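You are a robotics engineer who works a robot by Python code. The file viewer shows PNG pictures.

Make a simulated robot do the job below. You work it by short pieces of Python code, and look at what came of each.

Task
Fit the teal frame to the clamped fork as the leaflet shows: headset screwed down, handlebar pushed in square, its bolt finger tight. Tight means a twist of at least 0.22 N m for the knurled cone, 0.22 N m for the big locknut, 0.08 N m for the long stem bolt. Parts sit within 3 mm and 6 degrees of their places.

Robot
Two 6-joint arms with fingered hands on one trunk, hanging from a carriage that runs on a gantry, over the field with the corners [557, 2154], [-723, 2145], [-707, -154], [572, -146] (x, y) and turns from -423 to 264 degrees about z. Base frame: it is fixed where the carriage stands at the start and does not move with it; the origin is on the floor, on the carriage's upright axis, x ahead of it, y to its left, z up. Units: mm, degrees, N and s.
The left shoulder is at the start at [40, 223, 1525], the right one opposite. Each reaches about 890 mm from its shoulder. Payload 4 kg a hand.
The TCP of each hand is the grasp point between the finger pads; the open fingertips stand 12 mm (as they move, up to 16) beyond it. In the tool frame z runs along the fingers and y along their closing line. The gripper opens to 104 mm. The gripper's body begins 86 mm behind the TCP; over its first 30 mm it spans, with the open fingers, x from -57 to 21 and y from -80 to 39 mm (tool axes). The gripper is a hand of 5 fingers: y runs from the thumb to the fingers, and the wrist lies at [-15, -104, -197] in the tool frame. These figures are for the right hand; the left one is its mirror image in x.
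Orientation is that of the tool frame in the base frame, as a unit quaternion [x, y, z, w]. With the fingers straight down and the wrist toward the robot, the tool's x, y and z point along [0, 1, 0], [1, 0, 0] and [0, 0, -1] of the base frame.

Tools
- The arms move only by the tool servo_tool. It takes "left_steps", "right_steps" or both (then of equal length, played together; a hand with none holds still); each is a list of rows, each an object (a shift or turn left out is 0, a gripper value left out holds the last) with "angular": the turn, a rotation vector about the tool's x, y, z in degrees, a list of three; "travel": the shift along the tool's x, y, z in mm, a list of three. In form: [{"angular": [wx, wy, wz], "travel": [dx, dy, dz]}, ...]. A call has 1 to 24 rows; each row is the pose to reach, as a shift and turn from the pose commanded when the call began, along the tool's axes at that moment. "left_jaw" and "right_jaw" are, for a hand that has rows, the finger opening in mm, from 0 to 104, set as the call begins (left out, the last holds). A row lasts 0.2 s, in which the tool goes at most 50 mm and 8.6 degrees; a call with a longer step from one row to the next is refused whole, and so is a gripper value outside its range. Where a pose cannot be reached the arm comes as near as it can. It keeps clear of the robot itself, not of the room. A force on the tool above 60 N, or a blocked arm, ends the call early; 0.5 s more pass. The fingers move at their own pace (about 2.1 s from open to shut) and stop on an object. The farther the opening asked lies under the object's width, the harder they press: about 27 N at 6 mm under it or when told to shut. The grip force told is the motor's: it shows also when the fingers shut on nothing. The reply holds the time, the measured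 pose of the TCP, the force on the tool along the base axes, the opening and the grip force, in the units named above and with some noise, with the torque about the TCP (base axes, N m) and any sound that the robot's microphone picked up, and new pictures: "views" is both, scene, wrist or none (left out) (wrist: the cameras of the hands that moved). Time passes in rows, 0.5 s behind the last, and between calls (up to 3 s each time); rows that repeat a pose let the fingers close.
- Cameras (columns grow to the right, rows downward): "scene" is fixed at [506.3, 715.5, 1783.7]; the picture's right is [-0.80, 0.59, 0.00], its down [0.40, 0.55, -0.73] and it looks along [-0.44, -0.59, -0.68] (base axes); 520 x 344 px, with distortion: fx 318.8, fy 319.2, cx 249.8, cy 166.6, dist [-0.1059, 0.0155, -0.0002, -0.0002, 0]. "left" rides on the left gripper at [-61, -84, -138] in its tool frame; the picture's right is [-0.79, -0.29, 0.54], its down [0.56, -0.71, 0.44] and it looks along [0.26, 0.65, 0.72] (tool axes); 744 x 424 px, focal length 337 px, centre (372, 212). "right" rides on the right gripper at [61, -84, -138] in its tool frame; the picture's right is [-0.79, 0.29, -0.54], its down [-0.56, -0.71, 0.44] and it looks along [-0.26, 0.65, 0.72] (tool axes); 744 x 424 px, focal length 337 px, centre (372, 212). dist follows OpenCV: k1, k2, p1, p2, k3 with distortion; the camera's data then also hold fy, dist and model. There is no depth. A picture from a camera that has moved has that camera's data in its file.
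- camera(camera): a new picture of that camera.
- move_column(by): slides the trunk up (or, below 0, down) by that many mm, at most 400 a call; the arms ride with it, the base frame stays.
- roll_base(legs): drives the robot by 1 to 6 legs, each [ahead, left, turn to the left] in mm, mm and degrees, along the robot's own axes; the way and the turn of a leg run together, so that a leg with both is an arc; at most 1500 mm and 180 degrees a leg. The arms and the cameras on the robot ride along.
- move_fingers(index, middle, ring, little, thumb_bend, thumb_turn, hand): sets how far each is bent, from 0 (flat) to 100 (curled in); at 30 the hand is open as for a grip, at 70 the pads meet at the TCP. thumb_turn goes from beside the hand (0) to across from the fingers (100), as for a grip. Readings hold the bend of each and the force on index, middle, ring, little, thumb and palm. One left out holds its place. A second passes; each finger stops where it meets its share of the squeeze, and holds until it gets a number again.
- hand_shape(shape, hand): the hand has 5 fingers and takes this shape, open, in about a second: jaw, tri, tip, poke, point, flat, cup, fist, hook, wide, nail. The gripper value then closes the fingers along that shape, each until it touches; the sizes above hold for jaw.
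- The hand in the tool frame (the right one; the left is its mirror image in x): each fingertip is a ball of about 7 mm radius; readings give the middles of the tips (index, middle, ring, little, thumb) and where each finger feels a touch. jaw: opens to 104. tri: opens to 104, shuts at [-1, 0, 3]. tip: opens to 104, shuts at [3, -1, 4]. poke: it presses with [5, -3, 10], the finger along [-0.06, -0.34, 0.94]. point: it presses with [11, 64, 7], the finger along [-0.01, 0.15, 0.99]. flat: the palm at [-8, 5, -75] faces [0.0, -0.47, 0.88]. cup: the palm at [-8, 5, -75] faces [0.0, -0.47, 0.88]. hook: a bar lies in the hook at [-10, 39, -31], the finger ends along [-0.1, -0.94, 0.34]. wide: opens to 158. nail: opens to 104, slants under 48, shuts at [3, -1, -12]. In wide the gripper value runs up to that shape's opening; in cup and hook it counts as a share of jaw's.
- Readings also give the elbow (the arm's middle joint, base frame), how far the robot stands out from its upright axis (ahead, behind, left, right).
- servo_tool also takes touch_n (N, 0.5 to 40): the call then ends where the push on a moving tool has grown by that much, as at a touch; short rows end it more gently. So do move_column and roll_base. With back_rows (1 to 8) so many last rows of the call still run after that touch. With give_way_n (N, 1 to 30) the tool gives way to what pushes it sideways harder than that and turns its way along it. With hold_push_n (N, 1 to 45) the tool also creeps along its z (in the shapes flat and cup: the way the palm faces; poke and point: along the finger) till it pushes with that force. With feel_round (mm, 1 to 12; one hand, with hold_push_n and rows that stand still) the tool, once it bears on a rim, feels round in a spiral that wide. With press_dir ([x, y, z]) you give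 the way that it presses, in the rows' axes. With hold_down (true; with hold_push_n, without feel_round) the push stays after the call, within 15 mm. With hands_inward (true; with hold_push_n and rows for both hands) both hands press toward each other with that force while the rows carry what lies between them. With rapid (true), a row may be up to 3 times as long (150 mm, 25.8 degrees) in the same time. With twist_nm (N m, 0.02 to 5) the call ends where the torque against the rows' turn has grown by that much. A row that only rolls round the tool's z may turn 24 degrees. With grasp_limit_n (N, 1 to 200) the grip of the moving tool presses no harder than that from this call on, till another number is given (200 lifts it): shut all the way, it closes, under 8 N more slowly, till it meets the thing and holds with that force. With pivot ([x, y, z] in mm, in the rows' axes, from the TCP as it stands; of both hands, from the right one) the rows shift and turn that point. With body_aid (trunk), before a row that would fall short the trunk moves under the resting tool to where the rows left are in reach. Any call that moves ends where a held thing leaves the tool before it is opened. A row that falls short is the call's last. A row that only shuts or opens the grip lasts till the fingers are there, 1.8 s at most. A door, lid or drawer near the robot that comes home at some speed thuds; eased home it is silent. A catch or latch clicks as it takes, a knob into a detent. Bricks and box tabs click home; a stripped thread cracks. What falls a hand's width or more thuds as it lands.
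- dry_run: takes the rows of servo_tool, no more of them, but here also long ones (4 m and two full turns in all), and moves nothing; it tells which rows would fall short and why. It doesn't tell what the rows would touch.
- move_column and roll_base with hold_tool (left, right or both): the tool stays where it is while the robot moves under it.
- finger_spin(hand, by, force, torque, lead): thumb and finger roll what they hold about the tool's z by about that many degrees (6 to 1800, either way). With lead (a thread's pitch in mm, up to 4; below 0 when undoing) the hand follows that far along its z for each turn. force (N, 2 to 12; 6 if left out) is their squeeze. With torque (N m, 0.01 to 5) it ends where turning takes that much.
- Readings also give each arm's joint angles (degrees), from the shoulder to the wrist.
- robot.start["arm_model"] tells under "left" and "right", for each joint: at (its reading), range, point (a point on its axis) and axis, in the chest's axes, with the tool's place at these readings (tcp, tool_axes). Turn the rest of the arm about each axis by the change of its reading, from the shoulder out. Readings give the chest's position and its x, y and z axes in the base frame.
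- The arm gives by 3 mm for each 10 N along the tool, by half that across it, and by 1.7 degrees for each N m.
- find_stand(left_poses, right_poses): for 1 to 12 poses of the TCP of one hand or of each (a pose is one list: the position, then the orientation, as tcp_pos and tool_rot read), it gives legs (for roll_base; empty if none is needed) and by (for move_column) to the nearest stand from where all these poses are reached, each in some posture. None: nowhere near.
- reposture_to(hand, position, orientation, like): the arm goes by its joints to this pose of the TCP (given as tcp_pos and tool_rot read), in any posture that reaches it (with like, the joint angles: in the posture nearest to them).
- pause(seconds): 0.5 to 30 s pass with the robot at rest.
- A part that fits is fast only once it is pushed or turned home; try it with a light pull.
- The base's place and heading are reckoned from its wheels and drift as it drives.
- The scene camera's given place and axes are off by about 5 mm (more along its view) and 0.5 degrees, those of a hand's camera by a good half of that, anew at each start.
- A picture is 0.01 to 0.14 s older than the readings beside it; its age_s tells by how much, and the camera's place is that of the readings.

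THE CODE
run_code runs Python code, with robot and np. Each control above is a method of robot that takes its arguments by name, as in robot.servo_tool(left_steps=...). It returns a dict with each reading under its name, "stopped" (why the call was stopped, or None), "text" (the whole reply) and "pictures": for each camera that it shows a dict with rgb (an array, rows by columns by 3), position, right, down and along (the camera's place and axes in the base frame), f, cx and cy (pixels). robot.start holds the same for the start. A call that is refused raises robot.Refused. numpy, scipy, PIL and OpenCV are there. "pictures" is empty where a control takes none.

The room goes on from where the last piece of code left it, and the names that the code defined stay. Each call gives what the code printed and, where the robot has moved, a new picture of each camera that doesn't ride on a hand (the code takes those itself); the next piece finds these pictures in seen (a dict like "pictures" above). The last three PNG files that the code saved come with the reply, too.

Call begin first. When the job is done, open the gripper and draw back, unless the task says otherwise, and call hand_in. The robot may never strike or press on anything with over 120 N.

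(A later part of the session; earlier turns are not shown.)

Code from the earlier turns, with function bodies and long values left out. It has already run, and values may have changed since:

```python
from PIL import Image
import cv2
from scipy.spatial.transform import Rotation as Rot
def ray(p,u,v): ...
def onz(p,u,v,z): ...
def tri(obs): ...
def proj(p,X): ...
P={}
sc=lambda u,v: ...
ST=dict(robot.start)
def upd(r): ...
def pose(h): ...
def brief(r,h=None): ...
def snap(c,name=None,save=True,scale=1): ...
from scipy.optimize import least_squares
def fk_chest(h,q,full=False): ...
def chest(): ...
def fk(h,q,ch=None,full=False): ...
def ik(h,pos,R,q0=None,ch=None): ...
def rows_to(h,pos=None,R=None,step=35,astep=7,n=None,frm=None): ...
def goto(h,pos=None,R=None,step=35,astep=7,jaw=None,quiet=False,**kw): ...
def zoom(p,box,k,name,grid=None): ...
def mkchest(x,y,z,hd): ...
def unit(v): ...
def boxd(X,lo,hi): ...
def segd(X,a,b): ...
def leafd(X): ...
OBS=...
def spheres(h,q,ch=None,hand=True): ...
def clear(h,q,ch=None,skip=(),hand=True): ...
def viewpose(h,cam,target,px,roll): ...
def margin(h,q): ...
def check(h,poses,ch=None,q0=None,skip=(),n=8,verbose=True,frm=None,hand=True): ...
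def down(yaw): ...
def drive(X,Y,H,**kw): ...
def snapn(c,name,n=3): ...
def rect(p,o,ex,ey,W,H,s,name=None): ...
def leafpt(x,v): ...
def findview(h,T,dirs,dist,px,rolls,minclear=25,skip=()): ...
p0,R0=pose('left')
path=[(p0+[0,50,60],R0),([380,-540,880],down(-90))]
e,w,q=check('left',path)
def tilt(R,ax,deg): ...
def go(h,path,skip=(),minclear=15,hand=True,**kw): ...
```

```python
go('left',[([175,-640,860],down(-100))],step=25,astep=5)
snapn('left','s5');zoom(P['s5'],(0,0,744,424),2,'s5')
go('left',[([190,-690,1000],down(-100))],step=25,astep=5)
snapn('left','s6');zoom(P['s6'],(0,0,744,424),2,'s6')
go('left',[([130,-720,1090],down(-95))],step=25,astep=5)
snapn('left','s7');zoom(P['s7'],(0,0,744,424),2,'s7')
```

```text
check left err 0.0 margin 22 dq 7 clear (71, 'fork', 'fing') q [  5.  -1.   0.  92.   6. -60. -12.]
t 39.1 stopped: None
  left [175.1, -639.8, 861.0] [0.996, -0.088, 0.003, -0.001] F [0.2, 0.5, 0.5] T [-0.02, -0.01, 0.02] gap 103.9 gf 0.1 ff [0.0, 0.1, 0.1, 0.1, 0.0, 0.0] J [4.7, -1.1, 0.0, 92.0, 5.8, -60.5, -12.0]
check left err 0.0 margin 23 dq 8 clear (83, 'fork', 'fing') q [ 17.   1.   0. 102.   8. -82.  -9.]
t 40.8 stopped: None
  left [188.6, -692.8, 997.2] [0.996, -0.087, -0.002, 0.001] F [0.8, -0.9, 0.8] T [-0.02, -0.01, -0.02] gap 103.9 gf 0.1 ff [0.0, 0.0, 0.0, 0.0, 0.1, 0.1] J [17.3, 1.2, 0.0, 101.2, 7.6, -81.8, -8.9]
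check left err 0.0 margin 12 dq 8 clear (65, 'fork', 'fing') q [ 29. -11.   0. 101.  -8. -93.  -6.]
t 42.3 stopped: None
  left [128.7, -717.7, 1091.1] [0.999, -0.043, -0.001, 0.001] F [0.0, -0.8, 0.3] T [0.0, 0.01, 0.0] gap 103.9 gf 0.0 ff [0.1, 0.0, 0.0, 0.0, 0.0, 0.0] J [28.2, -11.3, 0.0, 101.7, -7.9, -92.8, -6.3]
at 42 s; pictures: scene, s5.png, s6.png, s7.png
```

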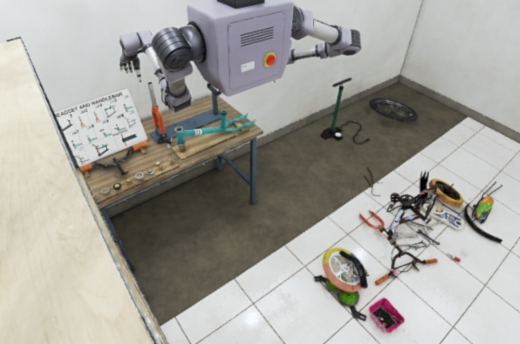

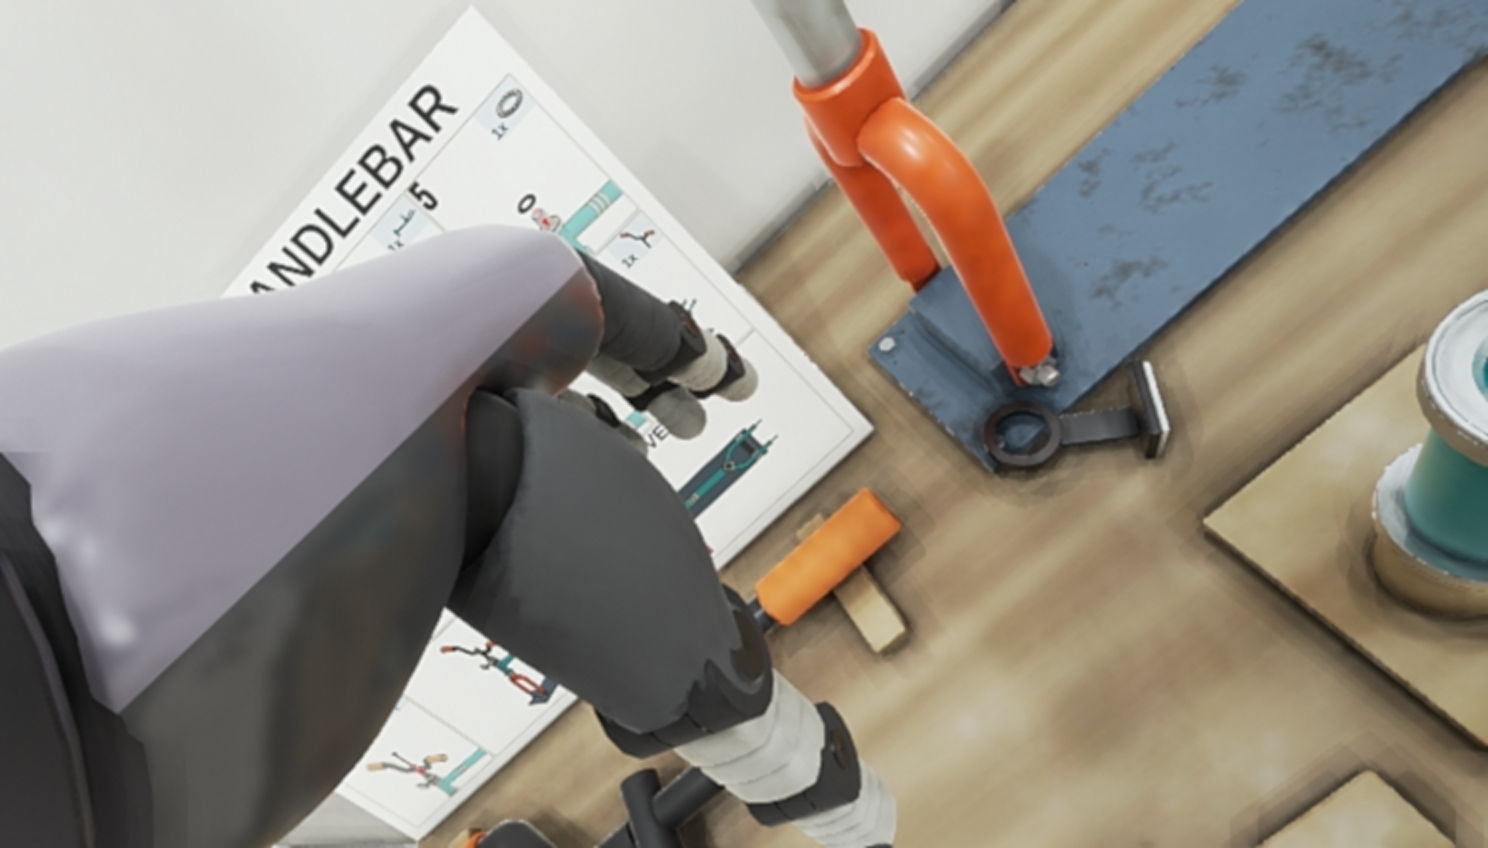

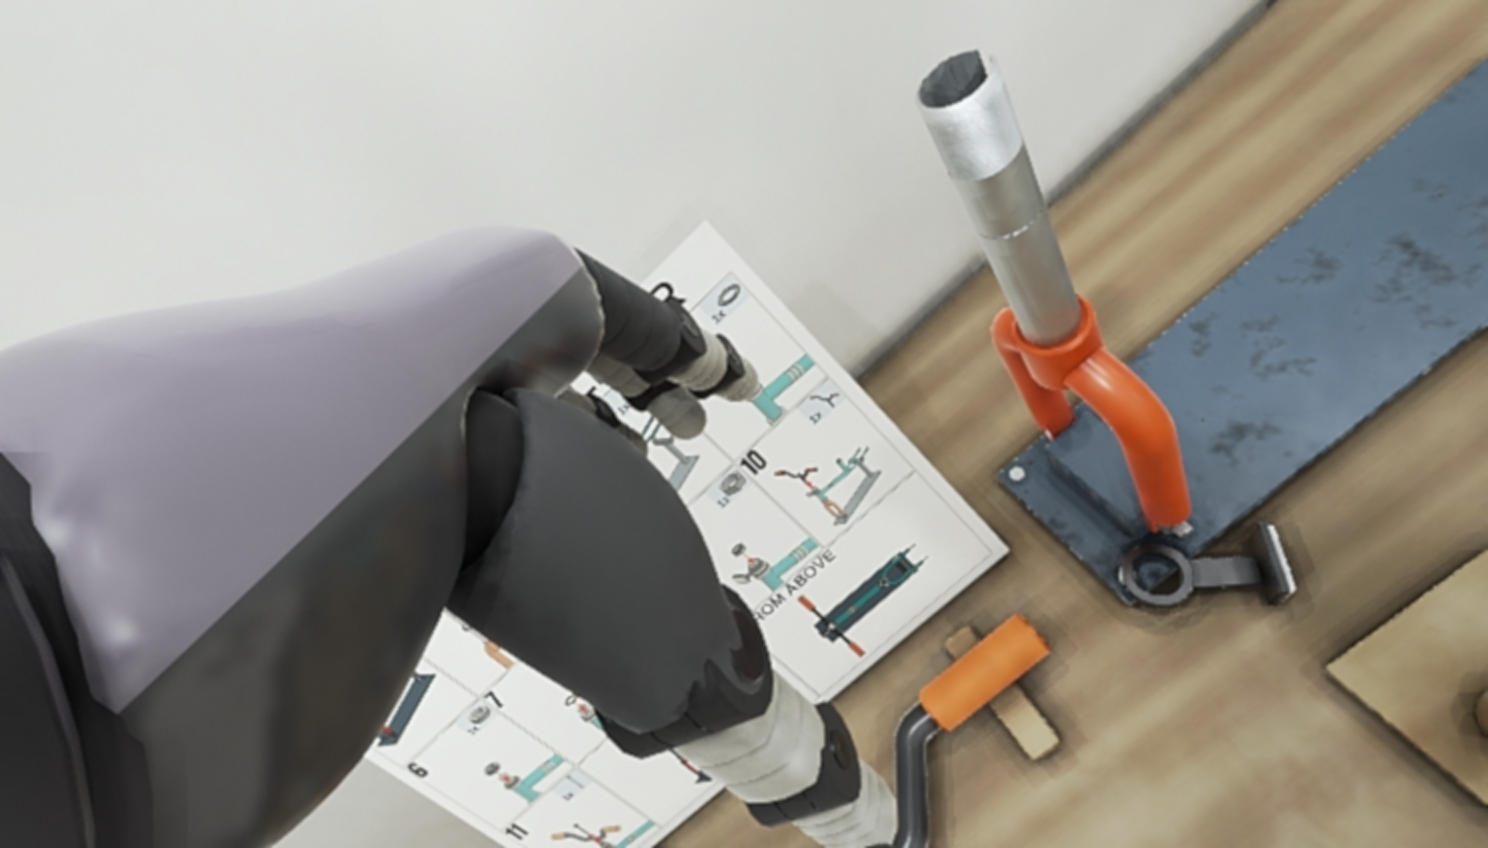

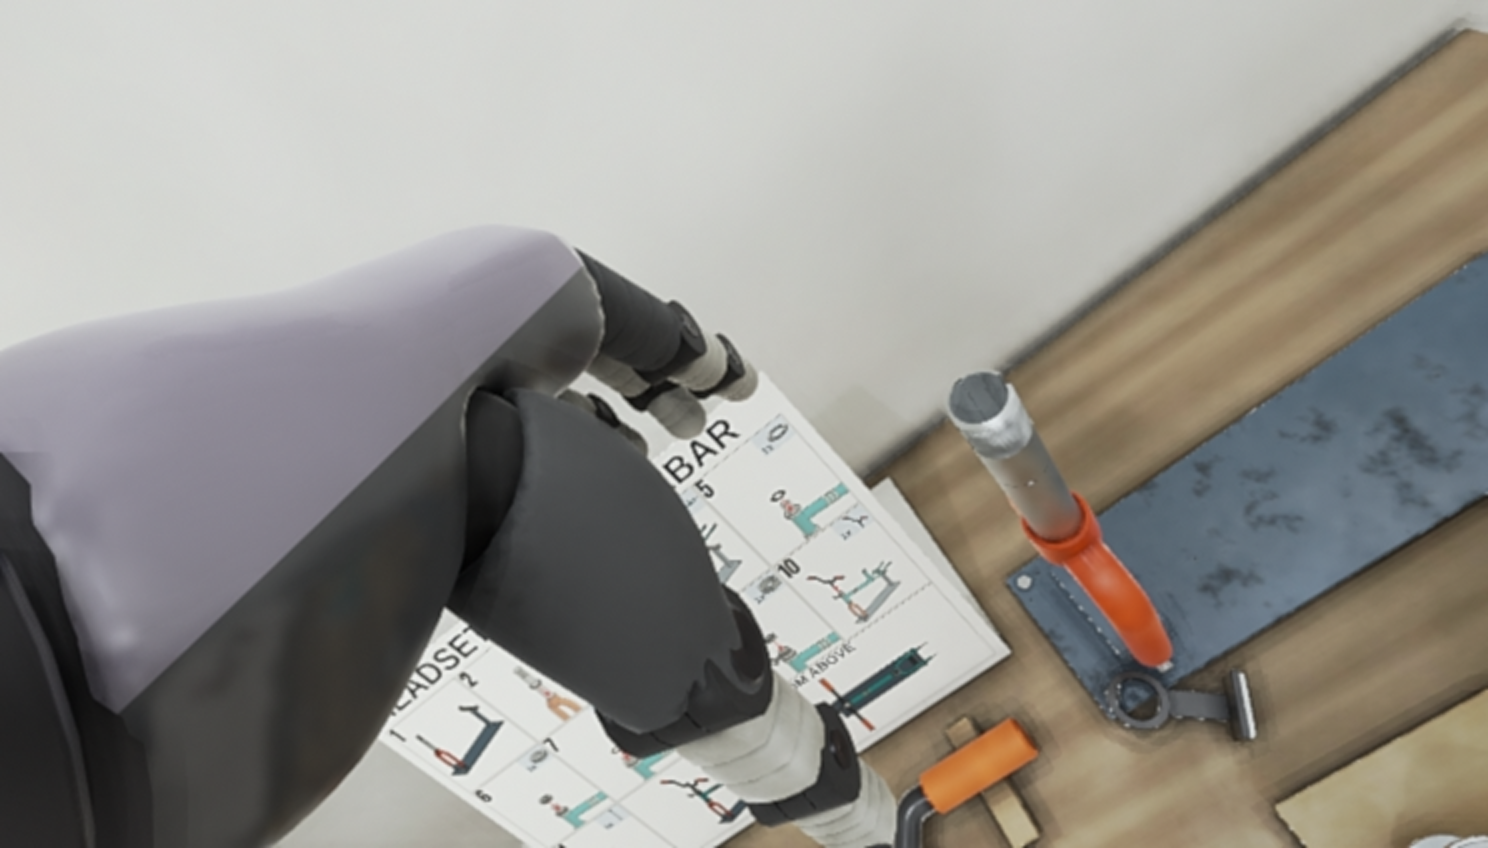

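```python
def crop(p,c,r,k):
    x,y=int(c[0]),int(c[1])
    im=cv2.copyMakeBorder(p['rgb'],r,r,r,r,cv2.BORDER_CONSTANT)[y:y+2*r,x:x+2*r]
    return cv2.resize(im,None,fx=k,fy=k,interpolation=cv2.INTER_CUBIC)
a=np.hstack([crop(P['s6'],(483,55),40,6),crop(P['s7'],(492,205),40,6),crop(P['s5'],(540,212),60,4)])
b=np.hstack([crop(P['s1'],(688,323),48,5),crop(P['s2'],(523,301),40,6),crop(P['s3'],(388,265),30,8)])
Image.fromarray(np.vstack([a,b])).save('z.png')
```

```text
at 42 s; pictures: z.png
```

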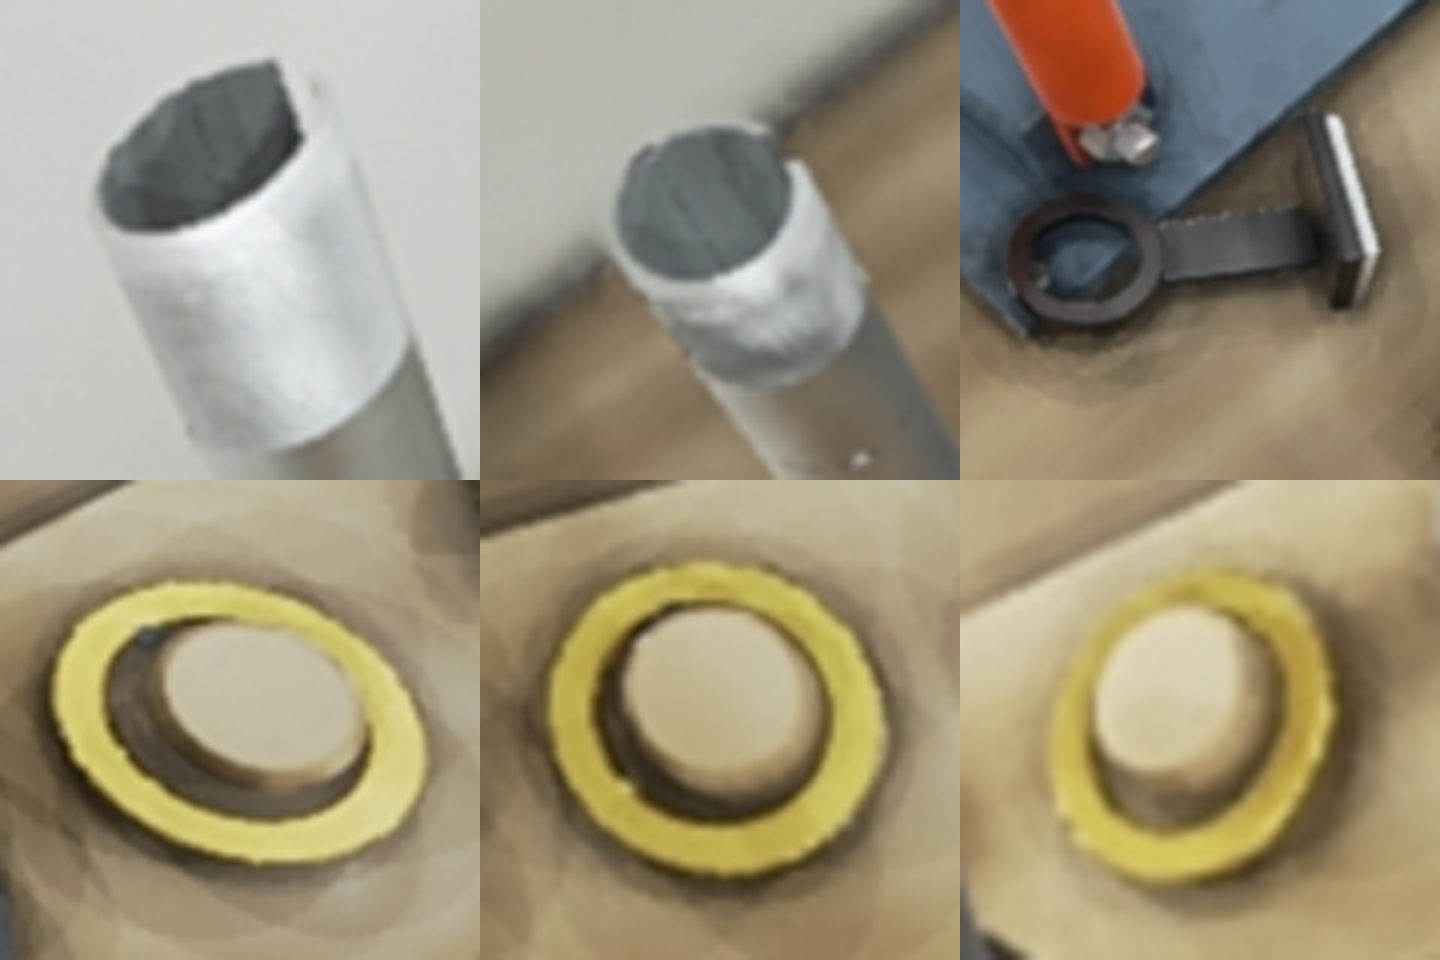

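```python
def handmask(h):
    m=np.full((424,744),255,np.uint8)
    poly=np.array([(0,165),(150,135),(240,105),(295,115),(385,175),(385,210),(345,230),(385,305),(440,365),(460,424),(385,424),(290,375),(225,310),(150,424),(0,424)])
    if h=='right': poly=np.array([(744-x,y+8) for x,y in poly])
    cv2.fillPoly(m,[poly.astype(np.int32)],0);return cv2.erode(m,np.ones((7,7)))
sift=cv2.SIFT_create(4000,contrastThreshold=0.02)
def feats(p,h):
    g=cv2.cvtColor(p['rgb'],cv2.COLOR_RGB2GRAY);g=cv2.resize(g,None,fx=2,fy=2,interpolation=cv2.INTER_CUBIC)
    k,d=sift.detectAndCompute(g,cv2.resize(handmask(h),None,fx=2,fy=2,interpolation=cv2.INTER_NEAREST))
    return (np.array([x.pt for x in k])-0.25+.5)/2-.5,d
def camR(p): return np.array([p['right'],p['down'],p['along']])
def matches(names,h):
    F={n:feats(P[n],h) for n in names};bf=cv2.BFMatcher();M=[]
    for i,a in enumerate(names):
        for b in names[i+1:]:
            if np.linalg.norm(P[a]['position']-P[b]['position'])<20: continue
            out=[]
            for m,n in bf.knnMatch(F[a][1],F[b][1],k=2):
                if m.distance<.72*n.distance:
                    ua,ub=F[a][0][m.queryIdx],F[b][0][m.trainIdx]
                    X,e=tri([(P[a],*ua),(P[b],*ub)])
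                    if max(e)<2.5 and 600<X[2]<1100 and -1000<X[1]<-400: out.append((a,b,ua,ub))
            if len(out)>=6: M+=out
    return M
names=['l5','lf2','lg0','lg1','lg2','s1','s2','s3','s4','s5','s6','s7']
M=matches(names,'left');print(len(M))
from collections import Counter
print(Counter((a,b) for a,b,_,_ in M))
def calib(names,M,sp=0.3,sr=0.05,pp=False):
    ix={n:i for i,n in enumerate(names)}
    ia=np.array([ix[m[0]] for m in M]);ib=np.array([ix[m[1]] for m in M]);ua=np.array([m[2] for m in M]);ub=np.array([m[3] for m in M])
    Rs=np.array([camR(P[n]).T for n in names]);ps=np.array([P[n]['position'] for n in names])
    def res(x):
        d=x[6:].reshape(-1,6)
        R=Rs@Rot.from_rotvec(np.radians(x[3:6]+d[:,3:])).as_matrix();p=ps+Rs@x[:3]+d[:,:3]
        f=lambda u:np.c_[(u[:,0]-371.5)/336.9,(u[:,1]-211.5)/336.9,np.ones(len(u))]
        da=np.einsum('nij,nj->ni',R[ia],f(ua));db=np.einsum('nij,nj->ni',R[ib],f(ub))
        t=p[ib]-p[ia];t/=np.linalg.norm(t,axis=1)[:,None]
        na=np.cross(t,da);nb=np.cross(t,db)
        e=np.sum(na*db,1)/np.sqrt(np.sum(na**2,1)+np.sum(nb**2,1))*337
        return np.r_[e/.3,x[:3]/3,x[3:6]/.35,(d[:,:3]/sp).ravel(),(d[:,3:]/sr).ravel()]
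    s=least_squares(res,np.zeros(6+6*len(names)),loss='soft_l1')
    cov=np.linalg.inv(s.jac.T@s.jac)
    print('he',s.x[:6],'sd',np.sqrt(np.diag(cov))[:6],'med px',np.median(np.abs(s.fun[:len(M)]))*.3,'before',np.median(np.abs(res(s.x*0)[:len(M)]))*.3)
    print(s.x[6:].reshape(-1,6))
    return s.x
xl=calib(names,M)
```

```text
4080
Counter({('lf2', 'lg2'): 414, ('l5', 'lg2'): 252, ('l5', 'lf2'): 214, ('l5', 'lg0'): 184, ('s6', 's7'): 176, ('l5', 's1'): 171, ('s1', 's3'): 169, ('s1', 's2'): 164, ('s4', 's6'): 131, ('l5', 's4'): 127, ('s2', 's3'): 119, ('lf2', 's4'): 110, ('lg2', 's4'): 107, ('lg0', 's1'): 81, ('l5', 's2'): 80, ('lg0', 'lg1'): 79, ('lg2', 's1'): 73, ('l5', 'lg1'): 71, ('l5', 's6'): 71, ('lg1', 's2'): 69, ('lg1', 's1'): 67, ('s5', 's6'): 65, ('s4', 's7'): 64, ('s4', 's5'): 62, ('l5', 's3'): 61, ('lf2', 's6'): 56, ('lg2', 's6'): 54, ('lf2', 's5'): 53, ('lg2', 's3'): 50, ('s3', 's4'): 49, ('lg2', 's2'): 43, ('lg1', 's3'): 36, ('lg0', 's6'): 32, ('s1', 's4'): 32, ('l5', 's5'): 31, ('lf2', 's7'): 30, ('s5', 's7'): 30, ('lg0', 's2'): 25, ('s1', 's6'): 25, ('s2', 's5'): 25, ('s3', 's6'): 25, ('lg0', 's3'): 23, ('l5', 's7'): 22, ('lf2', 'lg1'): 22, ('lf2', 's1'): 22, ('lg1', 's6'): 22, ('lg2', 's7'): 19, ('s1', 's5'): 19, ('lg0', 's7'): 18, ('lg1', 's5'): 17, ('lg2', 's5'): 17, ('s2', 's6'): 17, ('lf2', 's2'): 13, ('lg0', 's4'): 12, ('s3', 's7'): 12, ('s1', 's7'): 11, ('s2', 's4'): 9, ('lf2', 'lg0'): 8, ('lf2', 's3'): 7, ('lg1', 'lg2'): 7, ('lg0', 's5'): 6})
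he [-1.76  1.56 -0.54 -0.34 -0.1  -0.1 ] sd [0.48 0.63 0.71 0.05 0.07 0.06] med px 0.1382638861085789 before 0.8131892153125685
[[ 0.34 -0.01  0.77  0.    0.1  -0.05]
 [-0.13  0.67  0.43  0.09 -0.06 -0.15]
 [-0.54 -2.21 -1.01  0.   -0.4   0.01]
 [ 0.25  0.5  -0.18  0.06 -0.01 -0.03]
 [-0.18 -0.46 -0.13  0.06 -0.09 -0.04]
 [ 0.24  0.31 -0.02  0.04  0.02  0.01]
 [-0.05  0.57 -0.68 -0.05  0.13  0.06]
 [ 0.16 -1.28  0.05 -0.31 -0.02  0.  ]
 [-0.67 -0.53  0.53 -0.1  -0.02  0.05]
 [ 0.07  0.01  0.38 -0.04  0.05  0.03]
 [-0.04 -0.22 -1.02  0.04  0.08  0.1 ]
 [ 0.09  0.58  0.08 -0.05 -0.01 -0.03]]
at 42 s; pictures: none, as the robot has not moved
```

```python
xl=calib(names,M,sp=.8,sr=.15)
for i in range(5):
    r=upd(robot.pause(seconds=.5));p=snap('left');print(r['left_tcp_pos'],r['left_tool_rot'],p['position'],p['along']*100,r['left_joint angles'],r['chest position'])
```

```text
he [-1.61  1.6  -1.87 -0.23 -0.09 -0.01] sd [0.94 1.15 1.31 0.11 0.14 0.13] med px 0.1378092991735634 before 0.8131892153125685
[[ 0.4   0.01  1.08 -0.01  0.09 -0.06]
 [-0.49  1.03  0.17  0.19 -0.13 -0.23]
 [-0.63 -2.17 -0.62  0.01 -0.44 -0.05]
 [ 0.55  1.17 -0.33  0.18  0.   -0.14]
 [-0.45 -0.65 -0.26  0.12 -0.32 -0.12]
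 [ 1.5   0.58 -0.86  0.22  0.04  0.04]
 [ 0.47  0.74 -1.01 -0.03  0.1   0.07]
 [-0.25 -1.98  0.92 -0.52 -0.07  0.04]
 [-1.41 -1.51  2.16 -0.39  0.01  0.11]
 [ 0.35 -0.22  1.12 -0.16  0.17  0.09]
 [-0.15 -0.12 -0.82 -0.03  0.13  0.15]
 [ 0.15  1.62  0.01 -0.04  0.01  0.01]]
[128.9, -717.7, 1090.9] [0.999, -0.044, -0.001, 0.001] [  77.1 -629.1 1229.7] [ 19.77 -66.77 -71.77] [28.2, -11.2, 0.0, 101.7, -7.8, -92.8, -6.3] [-72.3, -132.3, 1400.3]
[128.9, -717.7, 1090.9] [0.999, -0.044, -0.001, 0.001] [  77.2 -629.1 1229.6] [ 19.78 -66.77 -71.77] [28.2, -11.2, 0.0, 101.7, -7.8, -92.8, -6.3] [-72.3, -132.3, 1400.3]
[129.0, -717.7, 1090.9] [0.999, -0.044, -0.001, 0.001] [  77.2 -629.1 1229.6] [ 19.78 -66.77 -71.77] [28.2, -11.2, 0.0, 101.7, -7.8, -92.8, -6.3] [-72.3, -132.3, 1400.3]
[128.9, -717.7, 1090.9] [0.999, -0.044, -0.001, 0.001] [  77.2 -629.1 1229.6] [ 19.78 -66.77 -71.77] [28.2, -11.2, 0.0, 101.7, -7.8, -92.8, -6.3] [-72.3, -132.3, 1400.3]
[128.9, -717.7, 1090.9] [0.999, -0.044, -0.001, 0.001] [  77.2 -629.1 1229.6] [ 19.77 -66.77 -71.77] [28.2, -11.2, 0.0, 101.7, -7.8, -92.8, -6.3] [-72.3, -132.3, 1400.3]
at 45 s; pictures: scene
```

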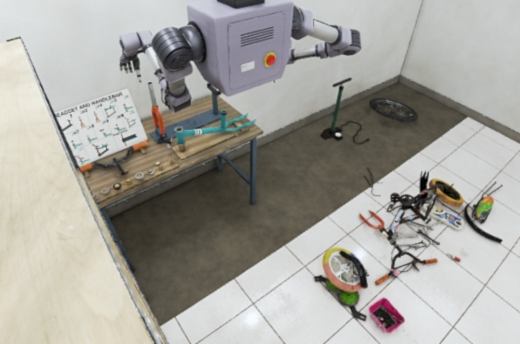

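```python
HE={'left':np.array([-1.7,1.58,-1.0,-0.3,-0.1,-0.07]),'right':np.zeros(6)}
def corr(p,he,d=np.zeros(6)):
    R0=camR(p).T;R=R0@Rot.from_rotvec(np.radians(he[3:]+d[3:])).as_matrix()
    q=dict(p);q.update(position=p['position']+R0@he[:3]+d[:3],right=R[:,0],down=R[:,1],along=R[:,2],cx=371.5,cy=211.5);return q
xl=calib(names,M,sp=.5,sr=.1)
HE['left']=xl[:6]
C={n:corr(P[n],xl[:6],xl[6+6*i:12+6*i]) for i,n in enumerate(names)}
h2=lambda u,v:((u+.5)/2-.5,(v+.5)/2-.5)
def T2(*a): 
    X,e=tri([(C[n],*h2(u,v)) for n,u,v in a]);return X,e
print('peg race',T2(('s1',1213,715),('s2',892,631)))
print('peg washer',T2(('s1',1383,637),('s2',1044,595),('s3',770,522)))
print('peg cone',T2(('s2',1233,546),('s3',885,469),('s4',916,689)))
print('peg brg',T2(('s3',1020,412),('s4',1026,631)))
print('peg empty',T2(('s3',1183,340),('s4',1143,570)))
print('peg nut',T2(('s1',1064,783),('s4',645,832)))
print('steerer top',T2(('s6',954,80),('s7',979,399)))
print('plate screw',T2(('s4',961,150),('s5',887,344),('s6',1017,473),('s7',1024,581)))
print('plate corner',T2(('s4',1036,243),('s5',992,472),('s6',1127,605)))
print('board corner',T2(('s4',1199,268),('s5',1205,520),('s6',1328,665),('s7',1276,803)))
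print('bracket ring',T2(('s4',1064,207),('s5',1022,430),('s6',1156,571),('s7',1139,698)))
print('stem end',T2(('s1',1230,493),('s2',985,443),('s3',741,415)))
```

```text
he [-1.82  1.63 -1.66 -0.27 -0.08 -0.05] sd [0.69 0.9  1.02 0.08 0.1  0.09] med px 0.13797407294523809 before 0.8131892153125685
[[ 0.43 -0.02  0.99  0.    0.08 -0.06]
 [-0.36  0.92  0.28  0.18 -0.13 -0.21]
 [-0.55 -2.19 -0.73  0.02 -0.45 -0.03]
 [ 0.51  1.01 -0.32  0.16 -0.01 -0.11]
 [-0.35 -0.62 -0.18  0.11 -0.27 -0.1 ]
 [ 0.7   0.39 -0.35  0.11  0.02  0.03]
 [ 0.15  0.61 -0.72 -0.06  0.1   0.07]
 [-0.07 -1.64  0.39 -0.42 -0.07  0.02]
 [-1.28 -1.28  1.83 -0.31  0.    0.1 ]
 [ 0.25 -0.09  0.93 -0.11  0.13  0.07]
 [-0.1  -0.11 -0.88  0.    0.11  0.13]
 [ 0.13  1.18  0.07 -0.06  0.01 -0.01]]
peg race (array([ 408.81, -504.92,  688.41]), [0.2, 0.2])
peg washer (array([ 350.74, -505.57,  687.79]), [0.3, 1.2, 1.3])
peg cone (array([ 292.41, -507.06,  686.92]), [0.9, 1.0, 0.4])
peg brg (array([ 233.65, -507.01,  686.68]), [0.7, 0.7])
peg empty (array([ 175.97, -505.53,  690.01]), [0.3, 0.3])
peg nut (array([ 466.26, -505.95,  687.12]), [0.8, 0.8])
steerer top (array([  57.09, -771.29, 1002.05]), [0.1, 0.1])
plate screw (array([  94.75, -819.9 ,  672.51]), [0.2, 0.1, 0.2, 0.1])
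plate corner (array([ 106.21, -710.18,  670.52]), [1.5, 0.5, 1.3])
board corner (array([  58.08, -631.41,  669.35]), [0.3, 0.7, 0.3, 0.6])
bracket ring (array([  81.96, -712.19,  680.38]), [0.2, 0.3, 0.6, 0.6])
stem end (array([ 354.29, -568.43,  689.56]), [0.3, 0.7, 0.6])
at 45 s; pictures: none, as the robot has not moved
```

```python
def top(p,c,half,s,z=None,grid=10):
    z=c[2] if z is None else z
    # picture right = -x, picture down = +y (as the robot sees it)
    im=rect(p,[c[0]+half,c[1]-half,z],[-1,0,0],[0,1,0],2*half,2*half,s).copy()
    if grid:
        for g in np.arange(-(half//grid)*grid,half+.1,grid):
            X=int((g+half)*s)
            col=(255,0,0) if g==0 else (0,0,255)
            cv2.line(im,(X,0),(X,12),col,1);cv2.line(im,(0,X),(12,X),col,1);cv2.line(im,(X,im.shape[0]-12),(X,im.shape[0]),col,1);cv2.line(im,(im.shape[1]-12,X),(im.shape[1],X),col,1)
        m=int(half*s);cv2.drawMarker(im,(m,m),(255,0,0),cv2.MARKER_CROSS,12,1)
    return im
def sheet(ims,cols,name='z'):
    H=max(i.shape[0] for i in ims);W=max(i.shape[1] for i in ims)
    ims=[cv2.copyMakeBorder(i,0,H-i.shape[0]+2,0,W-i.shape[1]+2,cv2.BORDER_CONSTANT) for i in ims]
    while len(ims)%cols: ims.append(ims[0]*0)
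    Image.fromarray(np.vstack([np.hstack(ims[i:i+cols]) for i in range(0,len(ims),cols)])).save(name+'.png')
sheet([top(C['s1'],[466,-506,690],30,6),top(C['s1'],[408.8,-505,684],30,6),top(C['s2'],[408.8,-505,684],30,6),top(C['s2'],[350.7,-505.5,681],30,6),
       top(C['s1'],[350.7,-505.5,681],30,6),top(C['s2'],[292.4,-506,692],30,6),top(C['s3'],[292.4,-506,692],30,6),top(C['s4'],[233.6,-506,684],30,6),top(C['s3'],[233.6,-506,684],30,6),top(C['s7'],[57.1,-771.3,1002],30,6),top(C['s6'],[57.1,-771.3,1002],30,6),top(C['s6'],[82,-712,680],30,6)],4)
```

```text
at 45 s; pictures: z.png
```

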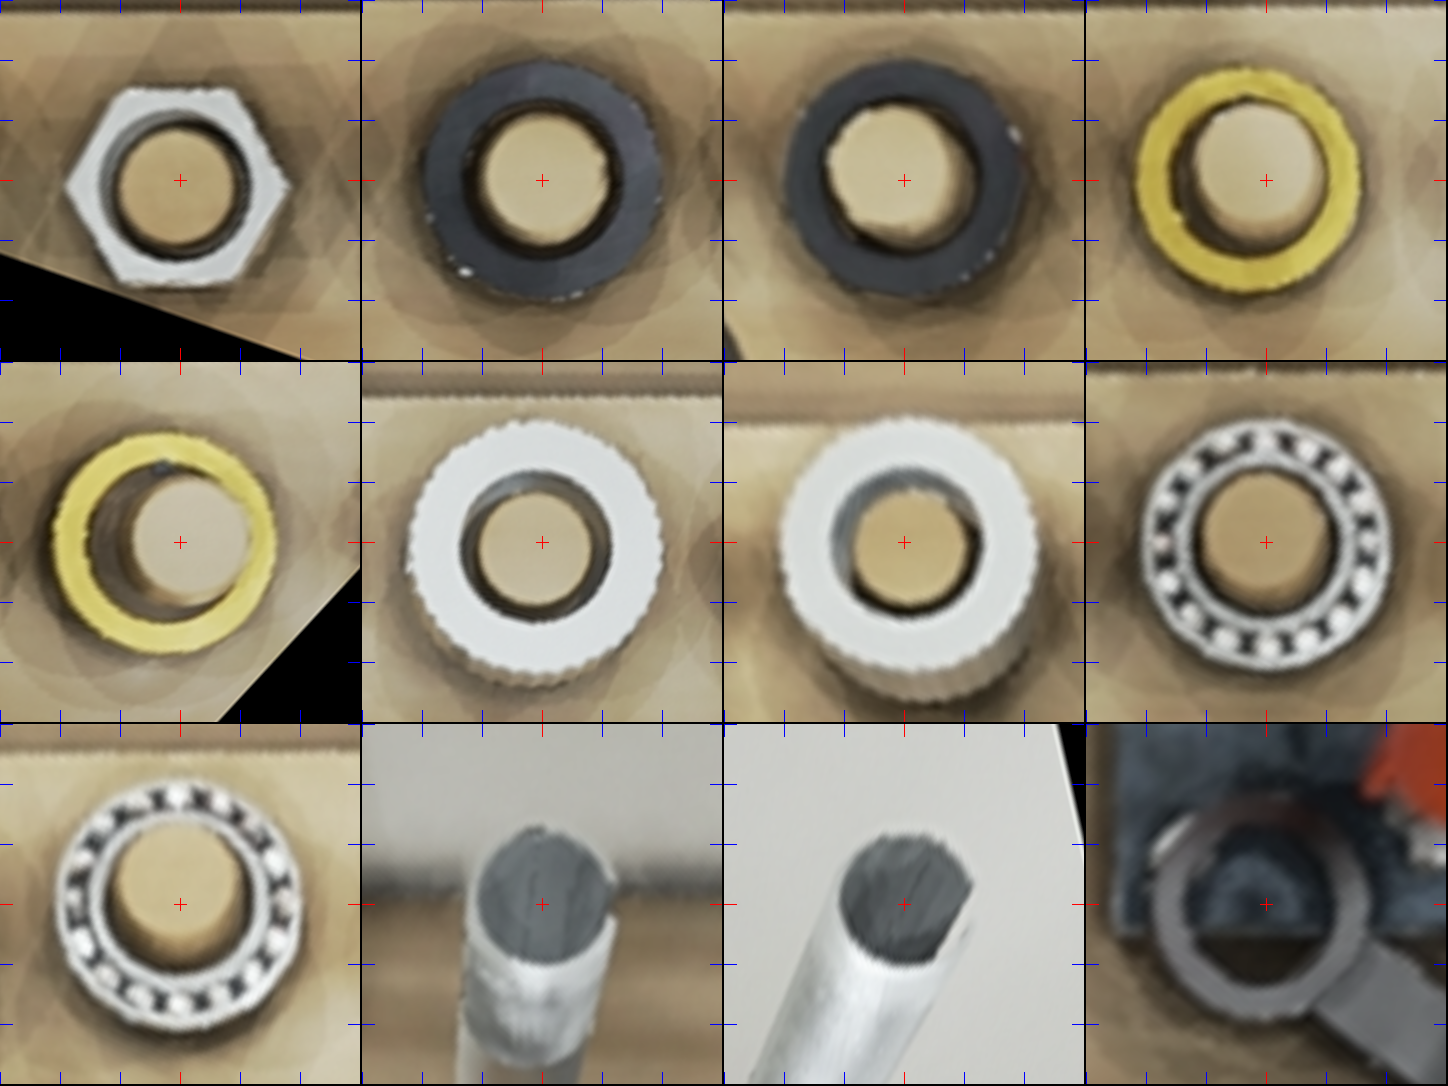

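```python
go('left',[([260,-600,1050],down(-90))])
ims=[]
for sh in ('tri','tip','nail'):
    r=upd(robot.hand_shape(shape=sh,hand='left'))
    for g in (70,52,40,20):
        r=upd(robot.servo_tool(left_steps=[{}]*5,left_jaw=g))
        print(sh,g,r['left_finger_gap'],r['left_fingertips'],r['left_bend'])
        if g==40: ims.append(snap('left')['rgb'])
sheet(ims,2)
```

```text
check left err 0.0 margin 16 dq 10 clear (84, 'fork', 'fing') q [  5.  18.   0. 124.  16. -91.  10.]
t 46.5 stopped: None
  left [263.5, -601.6, 1053.2] [1.0, 0.0, 0.0, 0.0] F [-0.4, -1.1, -0.6] T [-0.01, -0.03, 0.03] gap 103.9 gf 0.0 ff [0.0, 0.0, 0.0, 0.0, 0.0, 0.0] J [5.0, 19.3, 0.0, 124.3, 16.5, -90.6, 10.4]
tri 70 69.7 [[-9.0, 41.7, 4.3], [9.9, 41.7, 4.1], [25.8, -6.8, -54.6], [41.8, -9.9, -63.2], [-1.1, -43.1, 2.6]] [43.0, 43.0, 95.0, 96.0, 43.0, 99.0]
tri 52 51.7 [[-9.1, 33.4, 4.1], [10.2, 33.8, 3.9], [25.8, -6.8, -54.6], [41.8, -9.9, -63.2], [0.0, -33.8, 3.4]] [50.0, 50.0, 95.0, 96.0, 50.0, 100.0]
tri 40 40.5 [[-8.5, 27.5, 4.0], [9.7, 26.7, 4.4], [25.8, -6.8, -54.6], [42.4, -10.3, -60.9], [-0.7, -27.9, 3.1]] [54.0, 55.0, 95.0, 96.0, 55.0, 100.0]
tri 20 20.5 [[-6.9, 17.0, 3.9], [9.8, 17.6, 4.7], [25.8, -6.8, -54.6], [42.0, -9.9, -61.5], [-0.1, -17.8, 3.4]] [63.0, 63.0, 95.0, 96.0, 62.0, 100.0]
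tip 70 75.0 [[-9.4, 41.3, 5.2], [9.5, -3.8, -47.0], [25.8, -6.8, -54.6], [42.0, -9.9, -61.5], [0.5, -43.9, 3.5]] [43.0, 93.0, 95.0, 96.0, 41.0, 99.0]
tip 52 51.4 [[-7.7, 31.8, 5.0], [9.5, -3.8, -47.0], [25.8, -6.8, -54.6], [42.1, -10.7, -60.7], [-0.1, -34.4, 3.2]] [51.0, 93.0, 95.0, 96.0, 51.0, 100.0]
tip 40 38.5 [[-7.8, 25.9, 3.9], [9.5, -3.8, -47.0], [25.8, -6.8, -54.6], [42.7, -9.9, -62.1], [-0.5, -27.4, 3.2]] [55.0, 93.0, 95.0, 96.0, 56.0, 100.0]
tip 20 18.9 [[-7.6, 15.6, 4.3], [9.5, -3.8, -47.0], [25.8, -6.8, -54.6], [42.7, -9.9, -62.1], [1.0, -17.9, 3.2]] [63.0, 93.0, 95.0, 96.0, 63.0, 100.0]
nail 70 70.5 [[-8.3, 41.8, 2.7], [9.5, -3.8, -47.0], [25.8, -6.8, -54.6], [42.7, -9.9, -62.1], [0.0, -42.8, 2.2]] [44.0, 93.0, 95.0, 96.0, 44.0, 99.0]
nail 52 51.6 [[-8.1, 32.2, -9.0], [9.5, -3.8, -47.0], [26.0, -7.4, -56.1], [42.7, -9.9, -62.1], [-1.1, -33.7, -11.1]] [57.0, 93.0, 95.0, 96.0, 38.0, 100.0]
nail 40 38.7 [[-8.1, 26.2, -12.4], [9.5, -3.8, -47.0], [26.4, -7.1, -55.2], [42.7, -9.9, -62.1], [-0.1, -28.1, -12.5]] [66.0, 93.0, 95.0, 96.0, 44.0, 100.0]
nail 20 19.2 [[-7.5, 17.2, -12.3], [9.5, -3.8, -47.0], [26.4, -7.1, -55.2], [42.7, -9.9, -62.1], [-0.6, -17.5, -13.7]] [72.0, 93.0, 95.0, 96.0, 50.0, 100.0]
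at 73 s; pictures: scene, z.png
```

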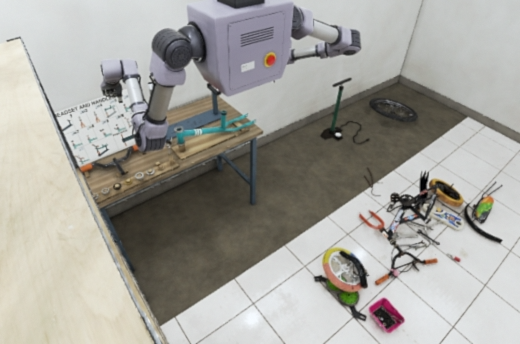

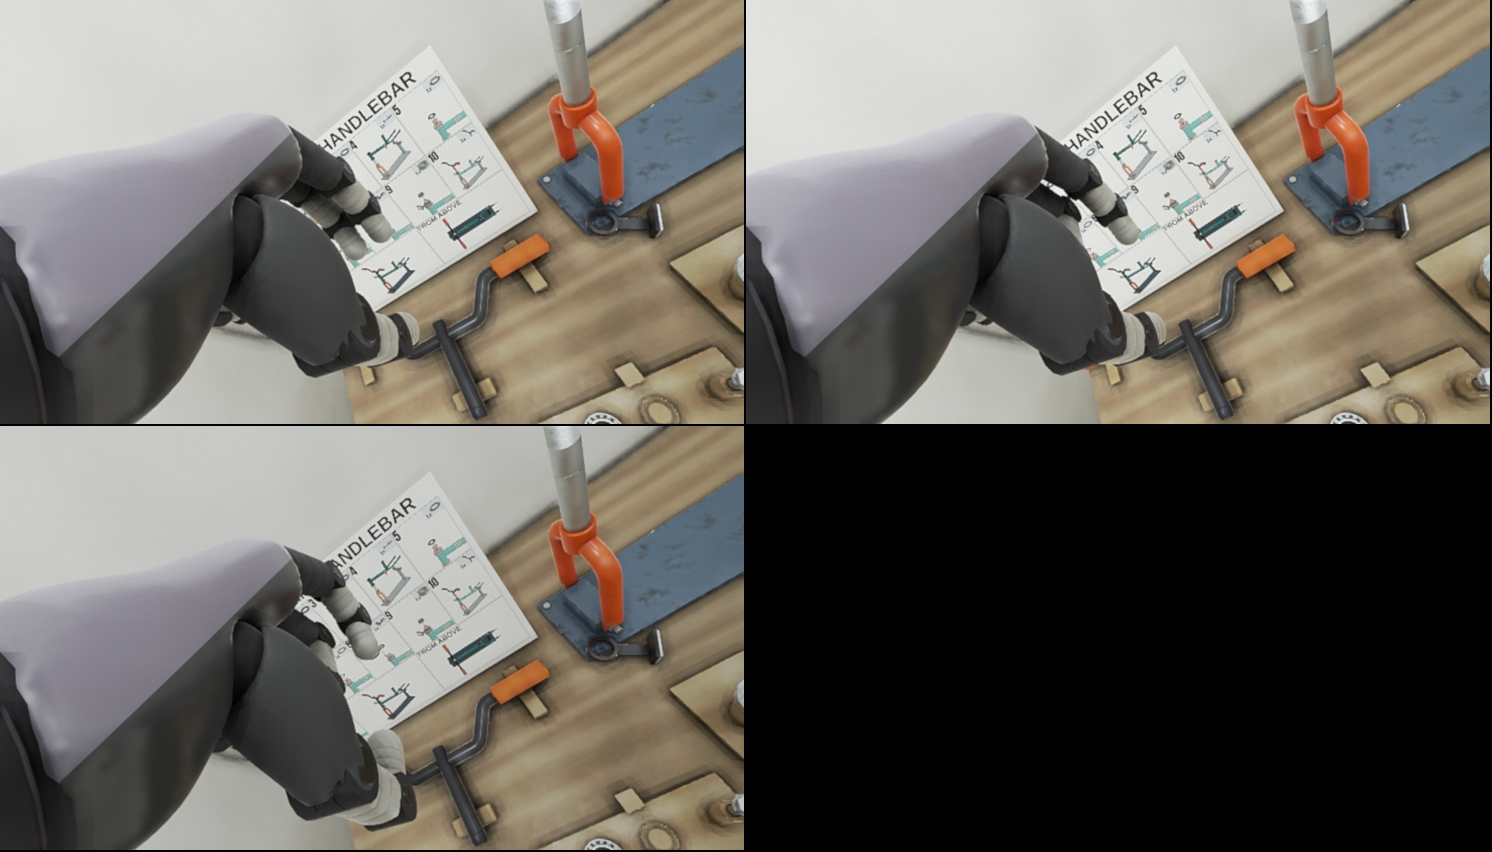

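```python
FK=np.array([57.1,-771.3,1002.])
OBS['fork']=lambda X:np.minimum(segd(X,[57,-771,870],[57,-771,992])-14,boxd(X,[42,-825,660],[72,-717,872]))
OBS['leaf']=lambda X:leafd(np.atleast_2d(X)-[5,-5,-5])
TIPI=np.array([-7.8,26.,4.2]);TIPT=np.array([-0.3,-27.5,3.2])
def tipR(yaw,th):
    # orientation with the real pinch line level along heading yaw, hand leaning th deg to the little finger's side (left hand)
    y=unit(TIPI-TIPT);z=unit(np.array([0,0,1.])-y*y[2]);G=np.column_stack([np.cross(y,z),y,z])
    return tilt(down(yaw),'y',-th)@G.T
TIPC=(TIPI+TIPT)/2
def at(c,R,off): return (np.array(c,float)-R@off,R)
R=tipR(-90,32);print(R, R@[15,-104,-197])
for bx in (-80,-30,20):
  for bz in (1330,1400):
    ch=mkchest(bx,-135,bz,-90);print('base',bx,bz)
    for n,(p,R) in [('race',at([409,-505,683],tipR(-90,32),TIPC)),('race-70',at([409,-505,683],tipR(-70,32),TIPC)),('race-110',at([409,-505,683],tipR(-110,32),TIPC)),('far brg',at([524,-505,683],down(-60),TIPC)),('far brg90',at([524,-505,683],down(-90),TIPC)),('near brg',at([234,-505,683],tipR(-90,32),TIPC)),('top t',at([57,-771,1030],tipR(-90,32),TIPC)),('crown',at([57,-771,870],tipR(-90,32),TIPC)),('crown-60',at([57,-771,870],tipR(-60,32),TIPC)),('top s',at([57,-771,1010],down(-90),TIPC)),('top s-130',at([57,-771,1010],down(-130),TIPC))]:
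        q,e=ik('left',p,R,[0,20,0,90,20,-50,0],ch)
        print('  ',n,q.round(),round(e),clear('left',q,ch,skip=('bench','fork','bar'),hand=False))
```

```text
[[ 0.84  0.13 -0.53]
 [ 0.14 -0.99 -0.02]
 [-0.53 -0.06 -0.85]] [103.7  108.7  165.17]
base -80 1330
   race [  2.  38.   0.  49.  99. -47. -42.] 0 (10, 'shelf', 'fore')
   race-70 [-12.  37.   0.  68.  84. -26.  -8.] 0 (14, 'shelf', 'fore')
   race-110 [ 23.  37.   0.  22.  90. -66. -67.] 12 (50, 'shelf', 'fore')
   far brg [ -6.  33.   0.  61.  22. -25.  25.] 0 (29, 'shelf', 'fore')
   far brg90 [ -0.  40.   0.  54.  75. -32. -45.] 0 (-3, 'shelf', 'fore')
   near brg [-14.  22.   0.  84.  60. -37.  -7.] 0 (128, 'bolt', 'cam')
   top t [ 32.  -6.   0.  94.  15. -86.  25.] 0 (182, 'leaf', 'palm')
   crown [ 25.  -4.   0.  76.  18. -62.  17.] 0 (99, 'leaf', 'palm')
   crown-60 [ 19. -14.   0.  78. -17. -53.  53.] 0 (130, 'leaf', 'palm')
   top s [ 35. -19.   0.  85. -19. -83.   2.] 0 (188, 'leaf', 'palm')
   top s-130 [ 40.  -9.   0.  84.  14. -93. -32.] 0 (179, 'leaf', 'palm')
base -80 1400
   race [ 16.  33.   0.  22. 102. -48. -62.] 29 (35, 'shelf', 'fore')
   race-70 [ 13.  32.   0.  21. 113. -36. -57.] 3 (21, 'shelf', 'fore')
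   race-110 [ 20.  33.   0.  22.  90. -58. -69.] 54 (53, 'shelf', 'fore')
   far brg [ 13.  28.   0.  28.  46. -13. -12.] 0 (51, 'shelf', 'fore')
   far brg90 [ 18.  35.   0.  22.  92. -31. -79.] 21 (28, 'shelf', 'fore')
   near brg [ -4.  19.   0.  62.  75. -34. -30.] 0 (128, 'bolt', 'cam')
   top t [ 28.  -5.   0.  88.  16. -76.  21.] 0 (182, 'leaf', 'palm')
   crown [ 26.  -4.   0.  61.  22. -50.  11.] 0 (99, 'leaf', 'palm')
   crown-60 [ 19. -12.   0.  64. -18. -40.  58.] 0 (130, 'leaf', 'palm')
   top s [ 30. -18.   0.  80. -18. -73.   3.] 0 (188, 'leaf', 'palm')
   top s-130 [ 35.  -8.   0.  77.  15. -83. -35.] 0 (179, 'leaf', 'palm')
base -30 1330
   race [ -6.  36.   0.  65.  90. -41. -29.] 0 (-8, 'shelf', 'fore')
   race-70 [-15.  31.   0.  77.  65. -23.   7.] 0 (9, 'shelf', 'fore')
   race-110 [  9.  35.   0.  45.  90. -62. -53.] 0 (14, 'shelf', 'fore')
   far brg [-10.  29.   0.  69.  10. -28.  36.] 0 (17, 'shelf', 'fore')
   far brg90 [ -8.  37.   0.  68.  59. -30. -27.] 0 (-19, 'shelf', 'fore')
   near brg [-15.  15.   0.  88.  50. -38.  -3.] 0 (128, 'bolt', 'cam')
   top t [ 32. -14.   0.  92.   7. -85.  24.] 0 (182, 'leaf', 'palm')
   crown [ 25. -11.   0.  74.  12. -60.  18.] 0 (99, 'leaf', 'palm')
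   crown-60 [ 19. -20.   0.  75. -24. -50.  56.] 0 (130, 'leaf', 'palm')
   top s [ 36. -23.   0.  81. -22. -81.   4.] 13 (180, 'leaf', 'palm')
   top s-130 [ 40. -15.   0.  81.   7. -90. -31.] 0 (179, 'leaf', 'palm')
base -30 1400
   race [ 16.  30.   0.  22. 102. -47. -63.] 8 (27, 'shelf', 'fore')
   race-70 [ -2.  28.   0.  51.  94. -25. -31.] 0 (18, 'shelf', 'fore')
   race-110 [ 20.  30.   0.  22.  89. -58. -69.] 33 (45, 'shelf', 'fore')
   far brg [  2.  24.   0.  43.  12. -14.  25.] 0 (37, 'shelf', 'fore')
   far brg90 [ 10.  32.   0.  35.  82. -28. -66.] 0 (10, 'shelf', 'fore')
   near brg [ -7.  13.   0.  67.  64. -33. -22.] 0 (128, 'bolt', 'cam')
   top t [ 28. -12.   0.  86.   8. -74.  22.] 0 (182, 'leaf', 'palm')
   crown [ 26.  -9.   0.  60.  16. -47.  14.] 0 (99, 'leaf', 'palm')
   crown-60 [ 20. -17.   0.  60. -27. -37.  64.] 0 (130, 'leaf', 'palm')
   top s [ 31. -23.   0.  75. -24. -70.   6.] 3 (186, 'leaf', 'palm')
   top s-130 [ 36. -14.   0.  75.   9. -81. -34.] 0 (179, 'leaf', 'palm')
base 20 1330
   race [-11.  31.   0.  75.  78. -38. -18.] 0 (-20, 'shelf', 'fore')
   race-70 [-18.  25.   0.  83.  49. -24.  18.] 0 (5, 'shelf', 'fore')
   race-110 [  1.  32.   0.  61.  85. -57. -42.] 0 (-13, 'shelf', 'fore')
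   far brg [-12.  25.   0.  75.   1. -32.  42.] 0 (7, 'shelf', 'fore')
   far brg90 [-12.  32.   0.  76.  44. -30. -15.] 0 (-30, 'shelf', 'fore')
   near brg [-15.   7.   0.  90.  41. -39.  -0.] 0 (128, 'bolt', 'cam')
   top t [ 33. -21.   0.  89.  -1. -82.  24.] 0 (182, 'leaf', 'palm')
   crown [ 26. -17.   0.  71.   5. -57.  20.] 0 (99, 'leaf', 'palm')
   crown-60 [ 21. -23.   0.  68. -28. -47.  59.] 17 (118, 'leaf', 'palm')
   top s [ 40. -23.   0.  73. -19. -80.   6.] 47 (160, 'leaf', 'palm')
   top s-130 [ 40. -22.   0.  78.   1. -87. -30.] 0 (179, 'leaf', 'palm')
base 20 1400
   race [  4.  26.   0.  45.  92. -40. -46.] 0 (3, 'shelf', 'fore')
   race-70 [ -7.  22.   0.  62.  75. -21. -13.] 0 (12, 'shelf', 'fore')
   race-110 [ 20.  26.   0.  22.  89. -56. -69.] 13 (35, 'shelf', 'fore')
   far brg [ -3.  20.   0.  51.  -5. -17.  41.] 0 (24, 'shelf', 'fore')
   far brg90 [ -0.  27.   0.  54.  60. -25. -40.] 0 (-13, 'shelf', 'fore')
   near brg [ -8.   7.   0.  70.  54. -31. -17.] 0 (128, 'bolt', 'cam')
   top t [ 28. -19.   0.  83.   2. -72.  22.] 0 (182, 'leaf', 'palm')
   crown [ 27. -14.   0.  56.   9. -44.  17.] 0 (99, 'leaf', 'palm')
   crown-60 [ 21. -22.   0.  54. -37. -35.  72.] 0 (130, 'leaf', 'palm')
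   top s [ 35. -23.   0.  67. -21. -69.   8.] 37 (164, 'leaf', 'palm')
   top s-130 [ 37. -20.   0.  71.   3. -77. -32.] 0 (179, 'leaf', 'palm')
at 73 s; pictures: none, as the robot has not moved
```

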